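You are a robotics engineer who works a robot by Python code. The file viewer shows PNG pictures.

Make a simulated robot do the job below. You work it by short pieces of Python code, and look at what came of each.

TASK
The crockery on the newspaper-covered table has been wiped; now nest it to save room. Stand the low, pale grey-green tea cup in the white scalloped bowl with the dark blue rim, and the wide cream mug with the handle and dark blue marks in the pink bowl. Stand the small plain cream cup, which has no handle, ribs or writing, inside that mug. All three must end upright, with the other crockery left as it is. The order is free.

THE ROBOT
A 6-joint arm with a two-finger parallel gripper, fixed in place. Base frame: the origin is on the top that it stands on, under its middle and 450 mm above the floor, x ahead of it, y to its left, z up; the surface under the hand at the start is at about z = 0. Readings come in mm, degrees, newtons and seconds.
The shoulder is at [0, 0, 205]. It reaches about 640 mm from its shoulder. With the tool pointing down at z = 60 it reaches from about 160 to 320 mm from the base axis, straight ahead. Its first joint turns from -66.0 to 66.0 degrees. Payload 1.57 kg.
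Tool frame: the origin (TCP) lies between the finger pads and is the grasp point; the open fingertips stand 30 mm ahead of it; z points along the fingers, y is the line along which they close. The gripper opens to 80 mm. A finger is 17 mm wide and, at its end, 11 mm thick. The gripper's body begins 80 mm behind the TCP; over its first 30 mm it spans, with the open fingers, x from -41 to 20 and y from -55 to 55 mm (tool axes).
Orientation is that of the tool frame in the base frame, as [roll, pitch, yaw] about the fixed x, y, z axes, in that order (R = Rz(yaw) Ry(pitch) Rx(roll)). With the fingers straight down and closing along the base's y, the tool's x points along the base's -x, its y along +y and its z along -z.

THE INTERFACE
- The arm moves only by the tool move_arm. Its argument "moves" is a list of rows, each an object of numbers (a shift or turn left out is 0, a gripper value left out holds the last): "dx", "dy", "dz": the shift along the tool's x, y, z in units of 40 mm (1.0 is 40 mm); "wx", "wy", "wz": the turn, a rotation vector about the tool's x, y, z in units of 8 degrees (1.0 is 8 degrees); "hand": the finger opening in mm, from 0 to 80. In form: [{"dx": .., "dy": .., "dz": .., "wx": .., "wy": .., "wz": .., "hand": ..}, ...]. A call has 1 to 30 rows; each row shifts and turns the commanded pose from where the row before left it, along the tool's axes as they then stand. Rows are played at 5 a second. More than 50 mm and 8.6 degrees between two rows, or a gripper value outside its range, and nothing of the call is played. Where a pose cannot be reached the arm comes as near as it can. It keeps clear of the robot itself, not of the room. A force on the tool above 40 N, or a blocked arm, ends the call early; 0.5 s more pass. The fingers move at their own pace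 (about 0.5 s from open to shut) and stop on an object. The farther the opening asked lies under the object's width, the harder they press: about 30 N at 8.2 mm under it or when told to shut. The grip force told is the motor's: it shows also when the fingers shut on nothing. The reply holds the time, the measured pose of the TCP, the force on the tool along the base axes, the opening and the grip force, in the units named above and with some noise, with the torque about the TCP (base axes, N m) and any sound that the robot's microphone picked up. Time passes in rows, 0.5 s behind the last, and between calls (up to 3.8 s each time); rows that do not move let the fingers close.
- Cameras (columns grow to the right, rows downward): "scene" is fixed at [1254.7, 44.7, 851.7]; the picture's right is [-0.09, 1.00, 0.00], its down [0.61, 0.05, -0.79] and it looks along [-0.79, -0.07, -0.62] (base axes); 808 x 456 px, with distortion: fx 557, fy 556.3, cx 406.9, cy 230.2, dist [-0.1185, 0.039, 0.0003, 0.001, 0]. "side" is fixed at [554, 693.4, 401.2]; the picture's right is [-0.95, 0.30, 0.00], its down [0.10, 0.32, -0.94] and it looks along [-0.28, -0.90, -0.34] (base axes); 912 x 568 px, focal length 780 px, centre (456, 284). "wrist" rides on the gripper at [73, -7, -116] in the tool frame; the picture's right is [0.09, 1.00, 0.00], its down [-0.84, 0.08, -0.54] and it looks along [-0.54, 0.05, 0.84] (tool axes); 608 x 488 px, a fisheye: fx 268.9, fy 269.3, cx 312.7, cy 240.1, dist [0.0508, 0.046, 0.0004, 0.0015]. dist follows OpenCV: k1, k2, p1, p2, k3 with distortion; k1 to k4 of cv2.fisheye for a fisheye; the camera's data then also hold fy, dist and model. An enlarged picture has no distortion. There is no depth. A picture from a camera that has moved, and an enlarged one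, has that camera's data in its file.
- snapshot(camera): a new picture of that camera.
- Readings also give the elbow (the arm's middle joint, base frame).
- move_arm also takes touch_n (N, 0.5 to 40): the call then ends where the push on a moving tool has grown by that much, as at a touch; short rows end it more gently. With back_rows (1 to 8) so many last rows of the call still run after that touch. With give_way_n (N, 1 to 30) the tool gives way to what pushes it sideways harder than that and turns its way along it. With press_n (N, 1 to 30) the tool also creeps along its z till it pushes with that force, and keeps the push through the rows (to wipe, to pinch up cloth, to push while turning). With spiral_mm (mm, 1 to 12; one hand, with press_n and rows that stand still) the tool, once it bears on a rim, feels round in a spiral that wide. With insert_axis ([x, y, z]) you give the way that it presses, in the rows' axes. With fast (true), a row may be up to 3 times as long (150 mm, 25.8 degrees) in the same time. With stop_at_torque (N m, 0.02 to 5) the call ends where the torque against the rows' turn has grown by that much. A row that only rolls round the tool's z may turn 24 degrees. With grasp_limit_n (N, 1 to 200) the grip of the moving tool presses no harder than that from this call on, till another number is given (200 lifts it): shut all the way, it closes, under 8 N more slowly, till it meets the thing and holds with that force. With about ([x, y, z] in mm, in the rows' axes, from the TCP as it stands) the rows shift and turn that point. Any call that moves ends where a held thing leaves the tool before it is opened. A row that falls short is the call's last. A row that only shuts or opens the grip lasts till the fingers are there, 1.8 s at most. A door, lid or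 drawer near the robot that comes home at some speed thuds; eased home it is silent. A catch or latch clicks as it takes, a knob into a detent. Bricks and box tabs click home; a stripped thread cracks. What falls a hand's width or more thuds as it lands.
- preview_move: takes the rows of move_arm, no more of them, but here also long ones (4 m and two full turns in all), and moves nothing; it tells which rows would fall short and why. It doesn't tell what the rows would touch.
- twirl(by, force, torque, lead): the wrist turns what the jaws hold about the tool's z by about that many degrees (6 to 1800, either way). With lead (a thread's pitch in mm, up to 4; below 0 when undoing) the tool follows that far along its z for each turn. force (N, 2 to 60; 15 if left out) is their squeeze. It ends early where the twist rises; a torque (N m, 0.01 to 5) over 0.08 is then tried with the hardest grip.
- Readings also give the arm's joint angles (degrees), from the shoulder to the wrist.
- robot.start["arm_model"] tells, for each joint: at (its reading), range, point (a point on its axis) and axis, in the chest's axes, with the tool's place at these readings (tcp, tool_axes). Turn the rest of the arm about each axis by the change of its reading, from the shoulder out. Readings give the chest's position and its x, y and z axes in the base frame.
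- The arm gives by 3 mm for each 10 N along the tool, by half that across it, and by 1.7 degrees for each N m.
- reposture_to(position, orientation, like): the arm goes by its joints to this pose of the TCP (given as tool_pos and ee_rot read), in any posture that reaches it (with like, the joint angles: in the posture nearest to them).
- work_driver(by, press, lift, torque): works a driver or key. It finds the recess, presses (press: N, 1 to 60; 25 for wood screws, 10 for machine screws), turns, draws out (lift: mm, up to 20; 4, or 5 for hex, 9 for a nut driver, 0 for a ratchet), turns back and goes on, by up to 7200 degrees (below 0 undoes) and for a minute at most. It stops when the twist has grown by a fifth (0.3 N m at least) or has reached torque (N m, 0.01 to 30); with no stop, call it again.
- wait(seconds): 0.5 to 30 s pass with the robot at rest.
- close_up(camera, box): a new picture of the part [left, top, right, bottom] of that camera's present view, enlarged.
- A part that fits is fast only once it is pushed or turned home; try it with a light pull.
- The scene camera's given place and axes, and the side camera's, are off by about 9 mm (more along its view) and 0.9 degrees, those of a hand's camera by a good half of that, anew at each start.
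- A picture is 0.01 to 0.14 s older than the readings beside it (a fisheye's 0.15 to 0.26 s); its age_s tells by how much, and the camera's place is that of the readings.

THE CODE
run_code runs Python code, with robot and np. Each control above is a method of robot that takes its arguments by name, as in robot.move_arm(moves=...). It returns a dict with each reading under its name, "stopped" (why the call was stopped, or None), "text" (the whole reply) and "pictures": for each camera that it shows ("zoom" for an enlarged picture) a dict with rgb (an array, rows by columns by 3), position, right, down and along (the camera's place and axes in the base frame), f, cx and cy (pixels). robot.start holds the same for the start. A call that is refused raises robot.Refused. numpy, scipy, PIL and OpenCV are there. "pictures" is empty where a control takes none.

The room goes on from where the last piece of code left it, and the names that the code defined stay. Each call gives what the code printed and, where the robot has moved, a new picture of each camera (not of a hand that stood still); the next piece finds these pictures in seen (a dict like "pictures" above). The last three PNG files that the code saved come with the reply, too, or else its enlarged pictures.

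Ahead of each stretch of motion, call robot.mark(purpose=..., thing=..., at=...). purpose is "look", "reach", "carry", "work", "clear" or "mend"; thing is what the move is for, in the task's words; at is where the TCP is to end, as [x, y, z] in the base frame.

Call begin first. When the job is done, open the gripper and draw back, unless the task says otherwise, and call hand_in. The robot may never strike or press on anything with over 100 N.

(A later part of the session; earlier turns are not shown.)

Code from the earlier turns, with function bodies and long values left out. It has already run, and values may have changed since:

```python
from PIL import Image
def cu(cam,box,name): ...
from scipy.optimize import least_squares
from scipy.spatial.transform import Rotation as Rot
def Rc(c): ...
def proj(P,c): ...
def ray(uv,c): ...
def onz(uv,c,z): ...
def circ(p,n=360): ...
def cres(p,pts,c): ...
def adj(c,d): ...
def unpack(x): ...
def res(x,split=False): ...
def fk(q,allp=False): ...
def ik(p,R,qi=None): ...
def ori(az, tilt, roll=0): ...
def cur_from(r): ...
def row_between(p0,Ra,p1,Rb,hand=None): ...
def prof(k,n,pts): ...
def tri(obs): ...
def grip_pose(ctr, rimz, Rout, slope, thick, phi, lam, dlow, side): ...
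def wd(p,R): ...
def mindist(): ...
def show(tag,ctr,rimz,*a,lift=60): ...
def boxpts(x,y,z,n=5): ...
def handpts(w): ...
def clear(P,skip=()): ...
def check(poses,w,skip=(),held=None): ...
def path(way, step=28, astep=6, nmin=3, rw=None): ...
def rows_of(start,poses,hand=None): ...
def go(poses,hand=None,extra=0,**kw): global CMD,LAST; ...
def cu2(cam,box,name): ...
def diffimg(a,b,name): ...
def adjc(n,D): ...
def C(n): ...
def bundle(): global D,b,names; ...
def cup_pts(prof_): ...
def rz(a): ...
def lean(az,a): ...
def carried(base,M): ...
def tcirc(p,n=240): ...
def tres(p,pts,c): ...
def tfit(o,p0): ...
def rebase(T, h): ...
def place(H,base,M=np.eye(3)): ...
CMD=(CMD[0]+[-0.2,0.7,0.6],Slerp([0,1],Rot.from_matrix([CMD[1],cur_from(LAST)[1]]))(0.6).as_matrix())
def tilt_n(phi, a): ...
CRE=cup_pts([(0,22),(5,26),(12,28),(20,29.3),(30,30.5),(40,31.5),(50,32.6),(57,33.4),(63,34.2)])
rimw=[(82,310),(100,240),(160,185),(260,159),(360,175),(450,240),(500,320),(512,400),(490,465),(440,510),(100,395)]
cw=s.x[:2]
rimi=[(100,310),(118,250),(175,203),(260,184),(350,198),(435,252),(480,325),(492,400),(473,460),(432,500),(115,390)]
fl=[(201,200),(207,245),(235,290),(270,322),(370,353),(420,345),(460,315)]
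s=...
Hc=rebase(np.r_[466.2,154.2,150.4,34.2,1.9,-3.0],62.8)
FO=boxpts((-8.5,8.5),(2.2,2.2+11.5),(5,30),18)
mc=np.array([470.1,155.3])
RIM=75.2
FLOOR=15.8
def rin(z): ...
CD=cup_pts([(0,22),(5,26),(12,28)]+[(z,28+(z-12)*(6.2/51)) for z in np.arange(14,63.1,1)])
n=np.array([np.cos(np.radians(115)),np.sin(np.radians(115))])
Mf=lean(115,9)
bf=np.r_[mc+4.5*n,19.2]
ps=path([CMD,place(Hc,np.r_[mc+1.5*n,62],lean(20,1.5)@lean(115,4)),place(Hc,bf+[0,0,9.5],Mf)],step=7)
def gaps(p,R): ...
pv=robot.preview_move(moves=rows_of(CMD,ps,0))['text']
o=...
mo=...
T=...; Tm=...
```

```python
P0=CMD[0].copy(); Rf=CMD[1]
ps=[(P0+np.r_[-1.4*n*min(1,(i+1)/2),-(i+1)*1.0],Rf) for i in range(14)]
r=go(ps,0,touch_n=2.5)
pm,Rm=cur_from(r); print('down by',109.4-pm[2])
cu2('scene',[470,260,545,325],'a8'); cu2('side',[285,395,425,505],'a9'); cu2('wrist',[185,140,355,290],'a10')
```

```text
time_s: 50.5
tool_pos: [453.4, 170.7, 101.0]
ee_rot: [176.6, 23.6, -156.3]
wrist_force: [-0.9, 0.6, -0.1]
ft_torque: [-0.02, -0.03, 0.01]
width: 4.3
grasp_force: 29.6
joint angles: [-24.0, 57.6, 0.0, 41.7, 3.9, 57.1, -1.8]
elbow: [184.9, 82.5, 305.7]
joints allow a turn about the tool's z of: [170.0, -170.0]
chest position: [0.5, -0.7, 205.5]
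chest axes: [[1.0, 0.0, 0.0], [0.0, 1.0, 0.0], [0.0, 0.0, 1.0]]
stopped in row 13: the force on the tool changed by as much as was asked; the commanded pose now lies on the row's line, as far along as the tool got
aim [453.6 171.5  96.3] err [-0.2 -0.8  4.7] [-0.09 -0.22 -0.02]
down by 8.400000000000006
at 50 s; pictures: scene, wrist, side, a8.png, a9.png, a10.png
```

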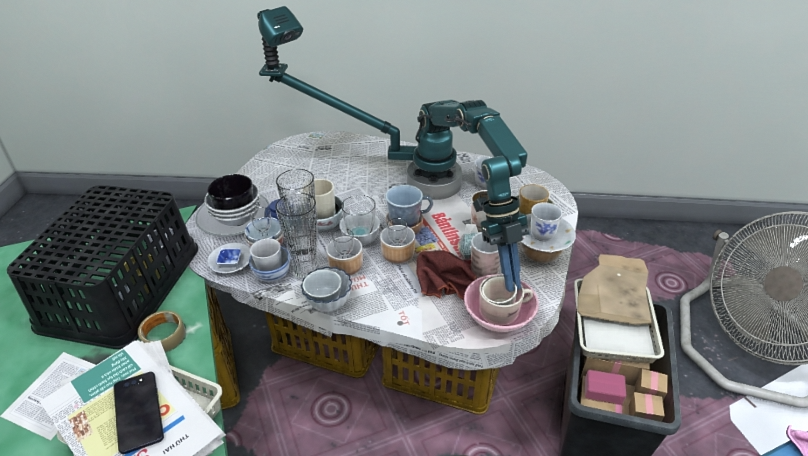

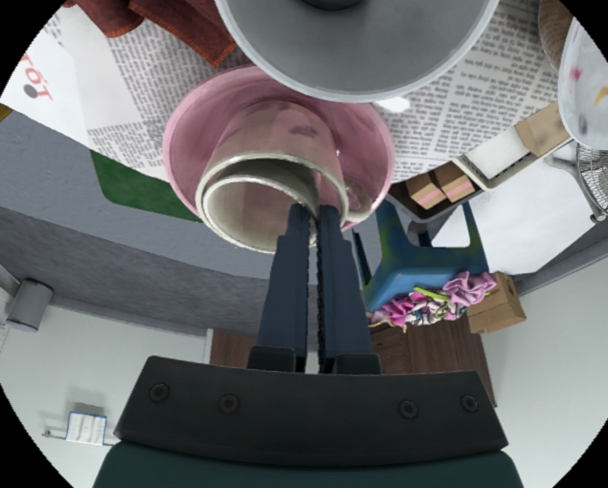

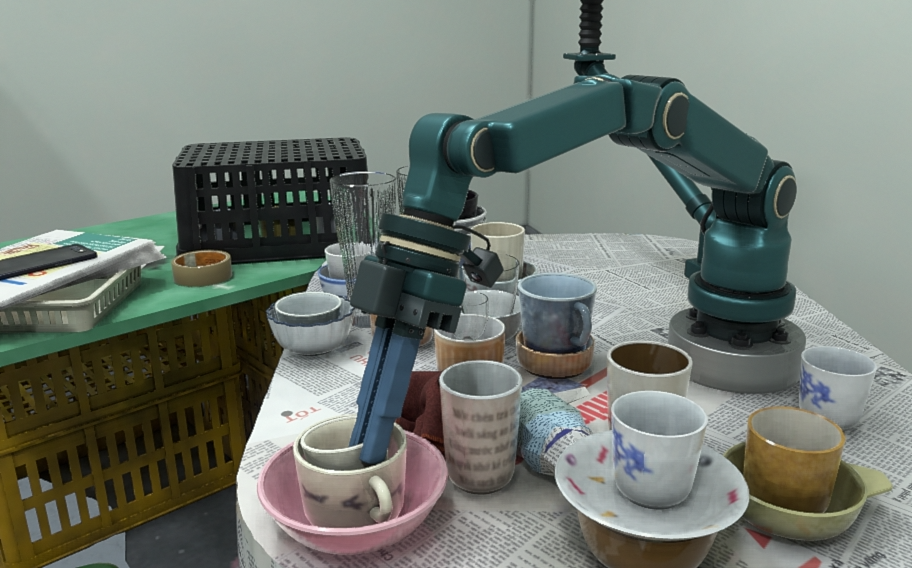

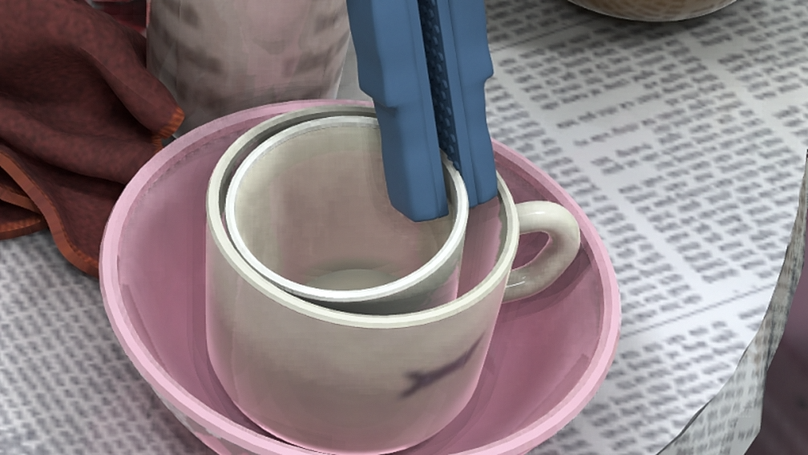

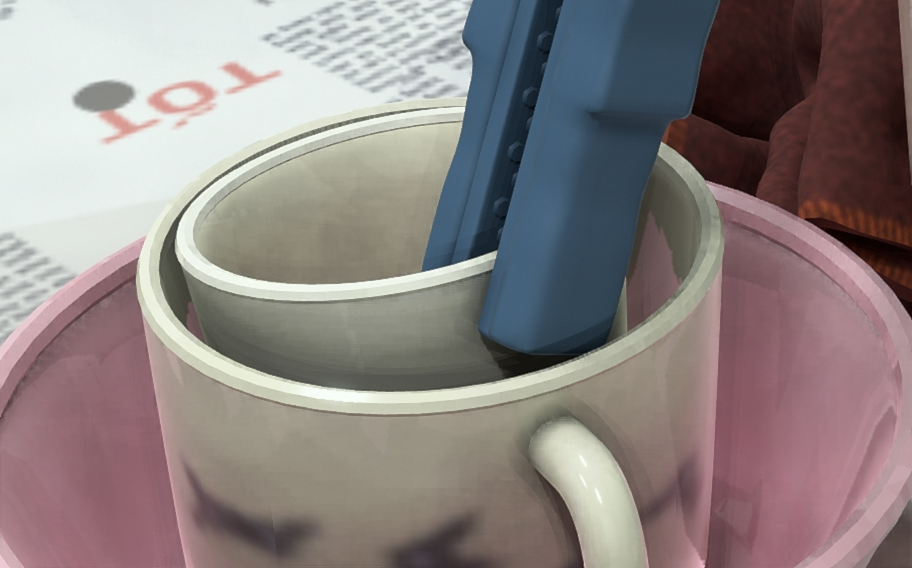

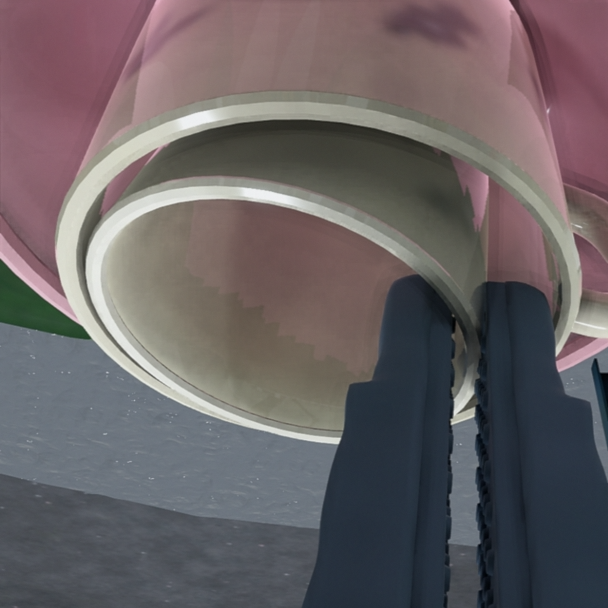

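```python
CMD=(np.array([453.6,171.5,101.2]),Rf); P0=CMD[0].copy(); bz=-Rf[:,2]
seq=[(-0.7,0,0),(-1.2,0,8),(-1.2,0,8),(-1.2,1.5,8),(-1.2,4,8),(-0.8,6.5,8),(0.5,7.3,8),(2,7.6,8),(3.5,8,12),(5,9,16),(5.5,12,20),(5.5,18,20),(5.5,27,20),(5.5,36,20),(5.5,43,20),(5.5,46,20)]
ps=[(P0+np.r_[a*n,0]+np.array([0,0,min(h,9)])+bz*max(h-9,0),Rf) for a,h,_ in seq]
print(robot.preview_move(moves=rows_of(CMD,ps,[s_[2] for s_ in seq]))['text'])
robot.mark(purpose='clear',thing='small plain cream cup',at=ps[-1][0].round(1).tolist())
r=go(ps,[s_[2] for s_ in seq])
cu2('scene',[460,255,550,340],'c1'); cu2('side',[245,385,465,565],'c2'); cu2('wrist',[185,70,395,270],'c3')
```

```text
every row is in reach
time_s: 54.2
tool_pos: [439.6, 166.6, 143.4]
ee_rot: [176.6, 23.6, -156.3]
wrist_force: [-0.6, 0.1, -0.1]
ft_torque: [0.04, -0.01, -0.01]
width: 19.6
grasp_force: 0.2
joint angles: [-24.4, 49.9, 0.0, 44.6, 3.5, 61.8, -1.0]
elbow: [173.2, 77.9, 332.1]
joints allow a turn about the tool's z of: [170.0, -170.0]
chest position: [0.5, -0.7, 205.5]
chest axes: [[1.0, 0.0, 0.0], [0.0, 1.0, 0.0], [0.0, 0.0, 1.0]]
aim [438.7 168.5 144.1] err [ 0.9 -1.9 -0.7] [-0.09 -0.22 -0.02]
at 54 s; pictures: scene, wrist, side, c1.png, c2.png, c3.png
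```

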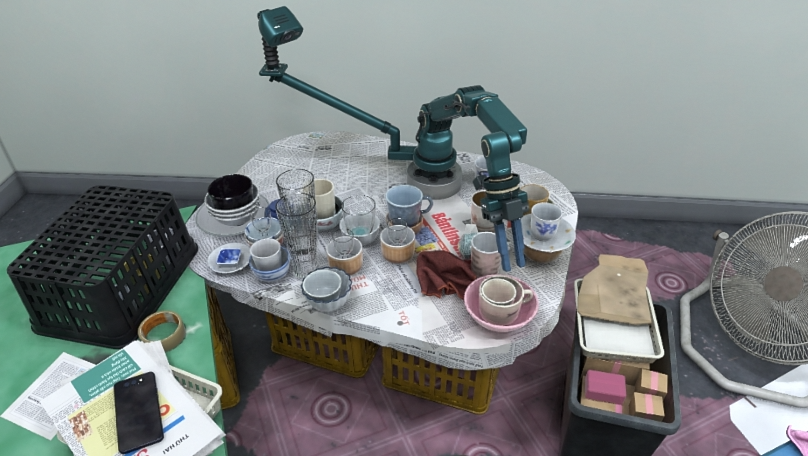

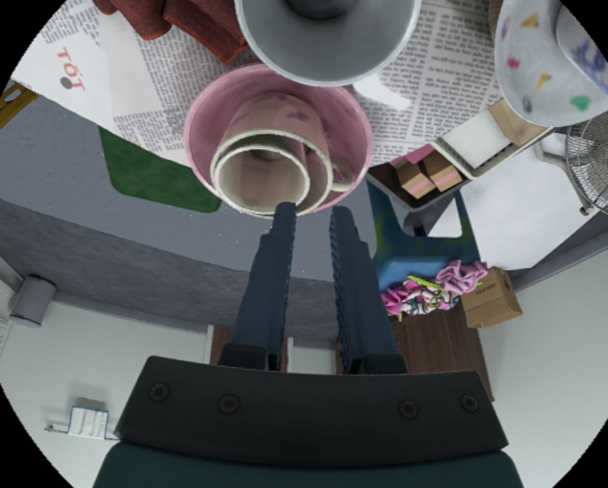

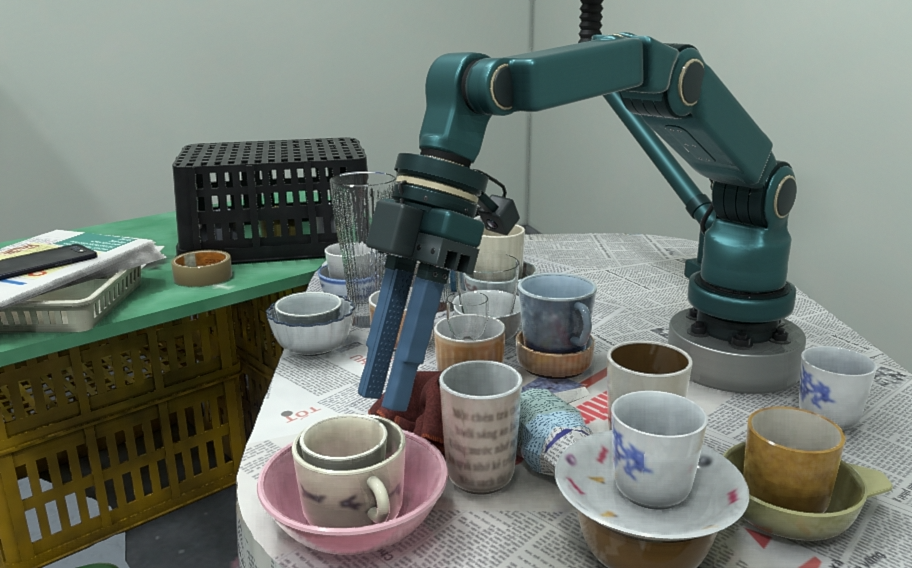

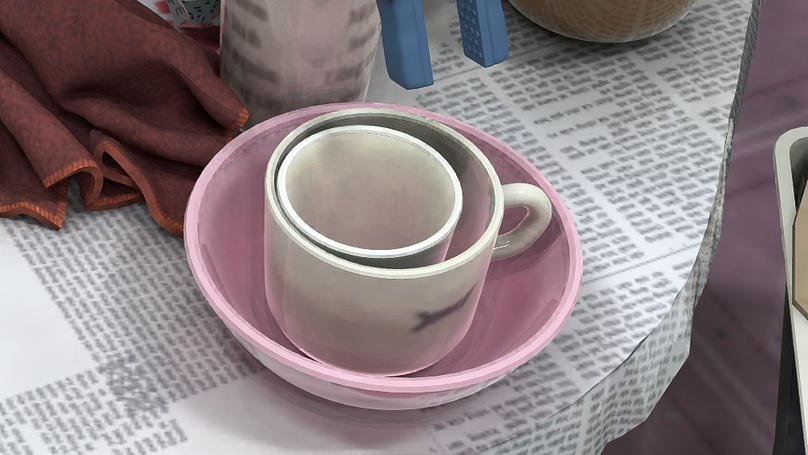

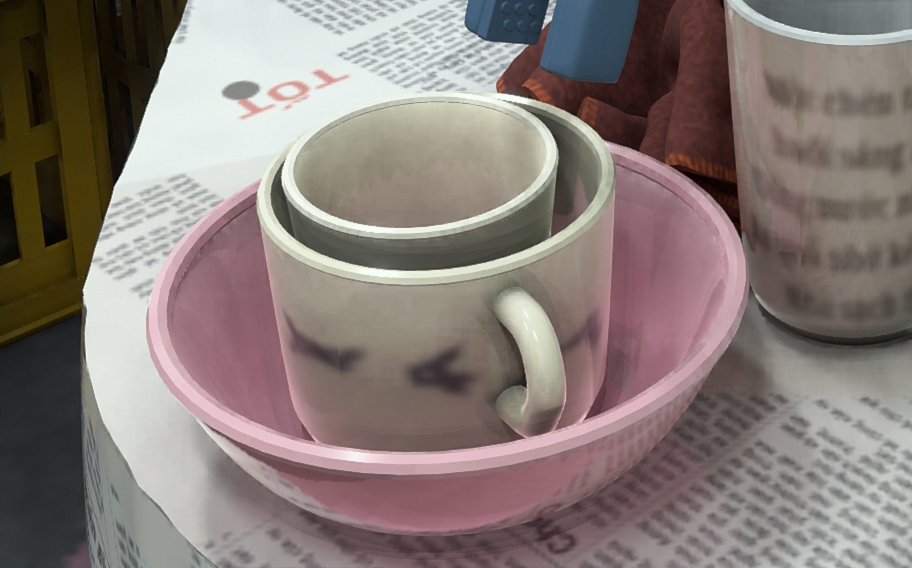

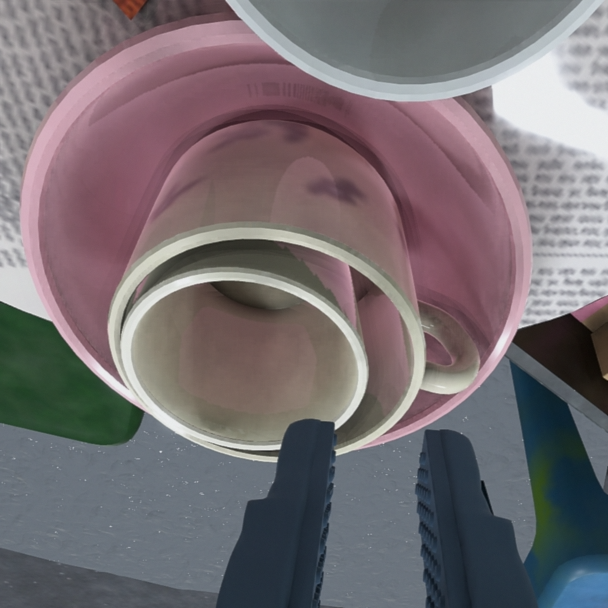

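```python
o={'c1':[(276,182),(286,153),(315,132),(355,125),(400,131),(440,153),(463,195),(455,225),(425,249),(385,257),(335,247),(295,219)],
   'c2':[(281,180),(293,147),(340,111),(410,93),(470,93),(525,110),(553,135),(558,160),(540,196),(480,227),(400,239),(335,230),(295,207)],
   'c3':[(120,340),(135,305),(180,277),(235,267),(290,279),(340,310),(366,355),(366,390),(345,425),(270,450),(215,445),(160,418),(128,380)]}
mo={'c1':[(264,182),(275,148),(310,119),(365,107),(420,114),(470,140),(500,182),(503,212),(485,250),(440,274),(390,278),(330,264),(280,225)],
    'c2':[(257,205),(265,175),(285,150),(510,95),(570,112),(605,143),(615,178),(598,222),(545,261),(480,281),(410,285),(330,273),(275,242)],
    'c3':[(107,325),(125,275),(180,235),(250,221),(320,233),(385,272),(420,325),(425,370),(405,420),(360,449),(270,462),(190,445),(120,380)]}
T=tfit({k:o[k] for k in('c1','c2')},[472,150,80,34,0,0]); T3=tfit(o,T)
Tm=tfit({k:mo[k] for k in('c1','c2')},[470,155,75,44,0,0]); Tm3=tfit(mo,Tm)
```

```text
['c1', 'c2'] [ 4.739e+02  1.491e+02  7.810e+01  3.430e+01 -8.000e-01 -2.000e-01] rms 0.26
['c1', 'c2', 'c3'] [474.  147.3  77.6  34.7  -0.7  -1. ] rms 1.1
['c1', 'c2'] [ 4.707e+02  1.547e+02  7.470e+01  4.440e+01 -4.000e-01  2.000e-01] rms 0.31
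['c1', 'c2', 'c3'] [ 4.710e+02  1.531e+02  7.450e+01  4.490e+01 -4.000e-01 -7.000e-01] rms 1.19
at 54 s; pictures: none, as the robot has not moved
```

```python
end=(np.array([335,132,235.]),ori(21,12))
ps=path([CMD,(CMD[0]+55*bz,CMD[1]),end],step=26)
check(ps,80); pv=robot.preview_move(moves=rows_of(CMD,ps,80))['text']; print(pv)
if 'every row' in pv:
    robot.mark(purpose='clear',thing='small plain cream cup',at=end[0].tolist())
    r=go(ps,list(np.clip(np.linspace(20,100,len(ps)),20,80)))
    a=robot.start['pictures']['scene']['rgb'][130:370,170:600]; b_=robot.snapshot(camera='scene')['pictures']['scene']['rgb'][130:370,170:600]
    Image.fromarray(np.vstack([a,b_])).resize((860,960),Image.LANCZOS).save('cmp.png')
    diffimg(robot.start['pictures']['side']['rgb'],robot.snapshot(camera='side')['pictures']['side']['rgb'],'df3.png')
    cu2('scene',[285,245,555,345],'fin')
```

```text
fing (40.3, 'mug', 0); body (108.0, 'tall', 0); cam (113.5, 'tall', 0); max wd 411
every row is in reach
time_s: 56.5
tool_pos: [334.5, 130.6, 234.5]
ee_rot: [-179.9, 12.0, -159.1]
wrist_force: [0.5, 0.6, 0.0]
ft_torque: [0.0, -0.04, 0.0]
width: 79.9
grasp_force: 0.0
joint angles: [-28.8, 26.6, 0.0, 56.9, -1.7, 84.6, 7.9]
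elbow: [106.9, 59.7, 396.2]
joints allow a turn about the tool's z of: [160.0, -180.0]
chest position: [0.5, -0.7, 205.5]
chest axes: [[1.0, 0.0, 0.0], [0.0, 1.0, 0.0], [0.0, 0.0, 1.0]]
aim [335. 132. 235.] err [-0.5 -1.4 -0.5] [-0.09 -0.03 -0.12]
at 57 s; pictures: scene, wrist, side, cmp.png, df3.png, fin.png
```

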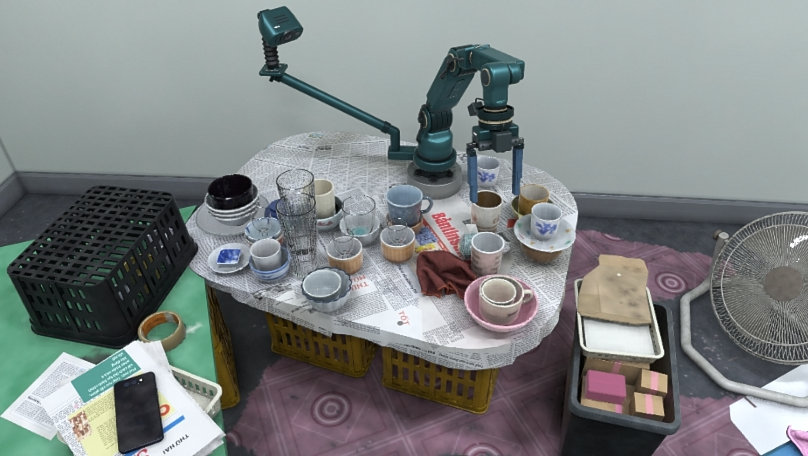

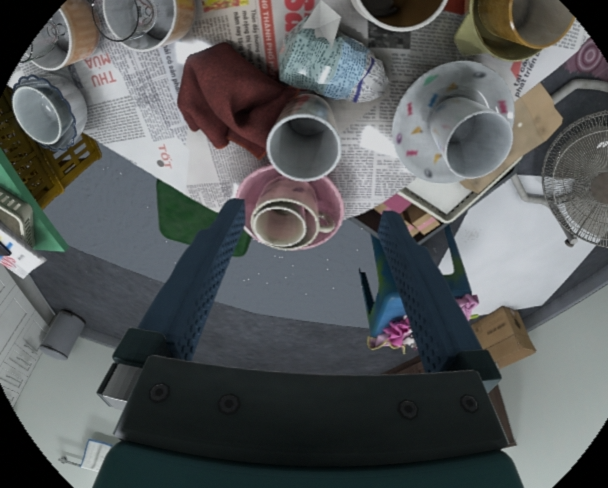

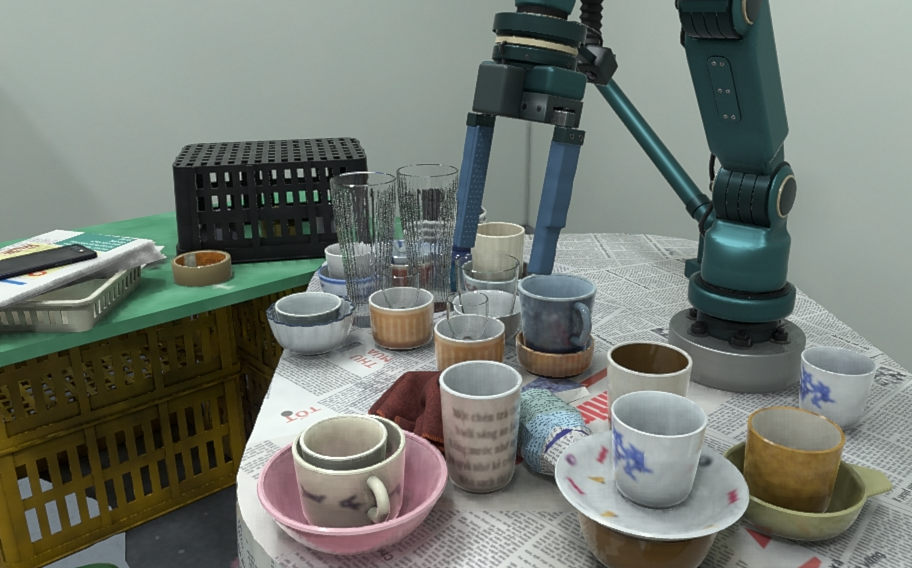

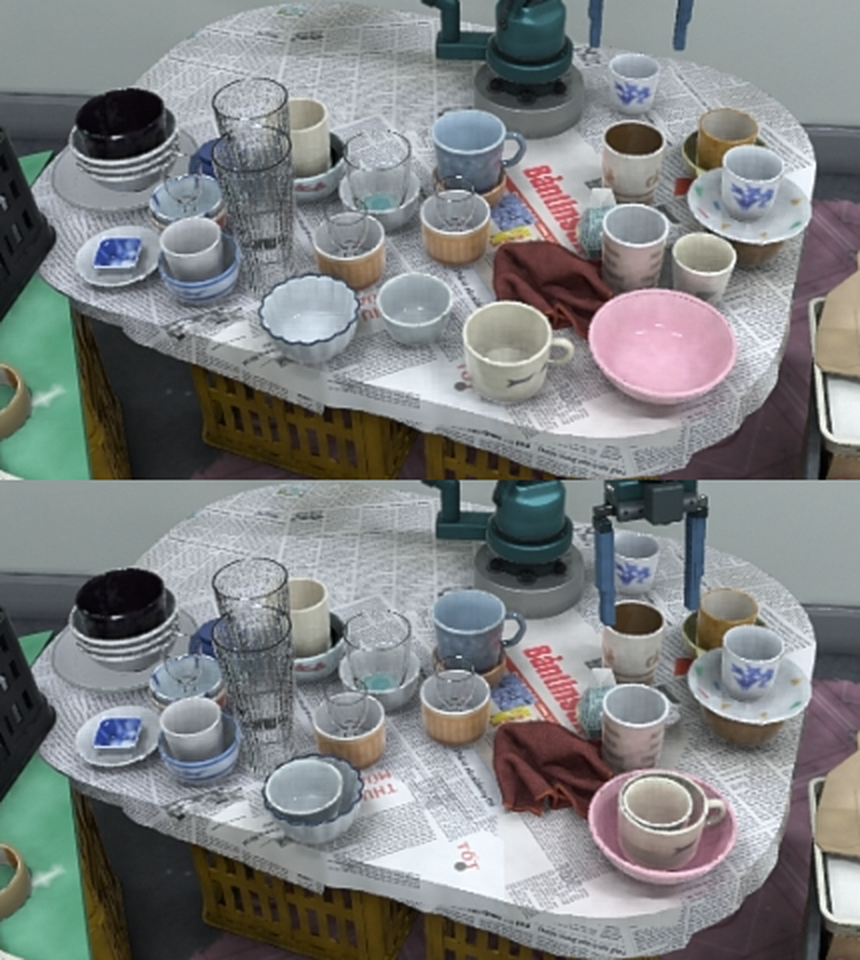

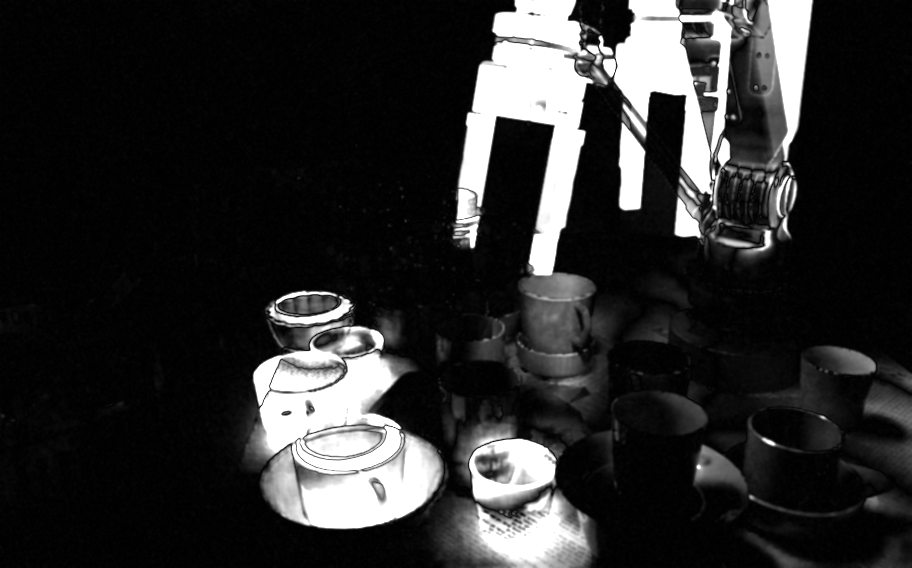

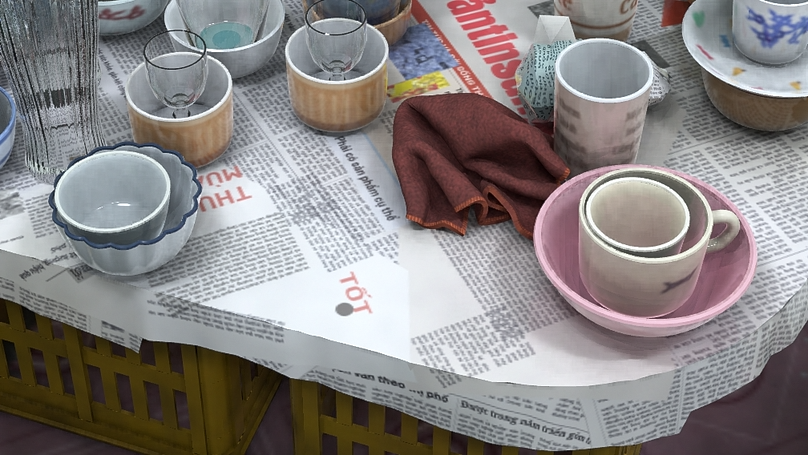

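Request:
hand_in()

```text
Handed in.
```

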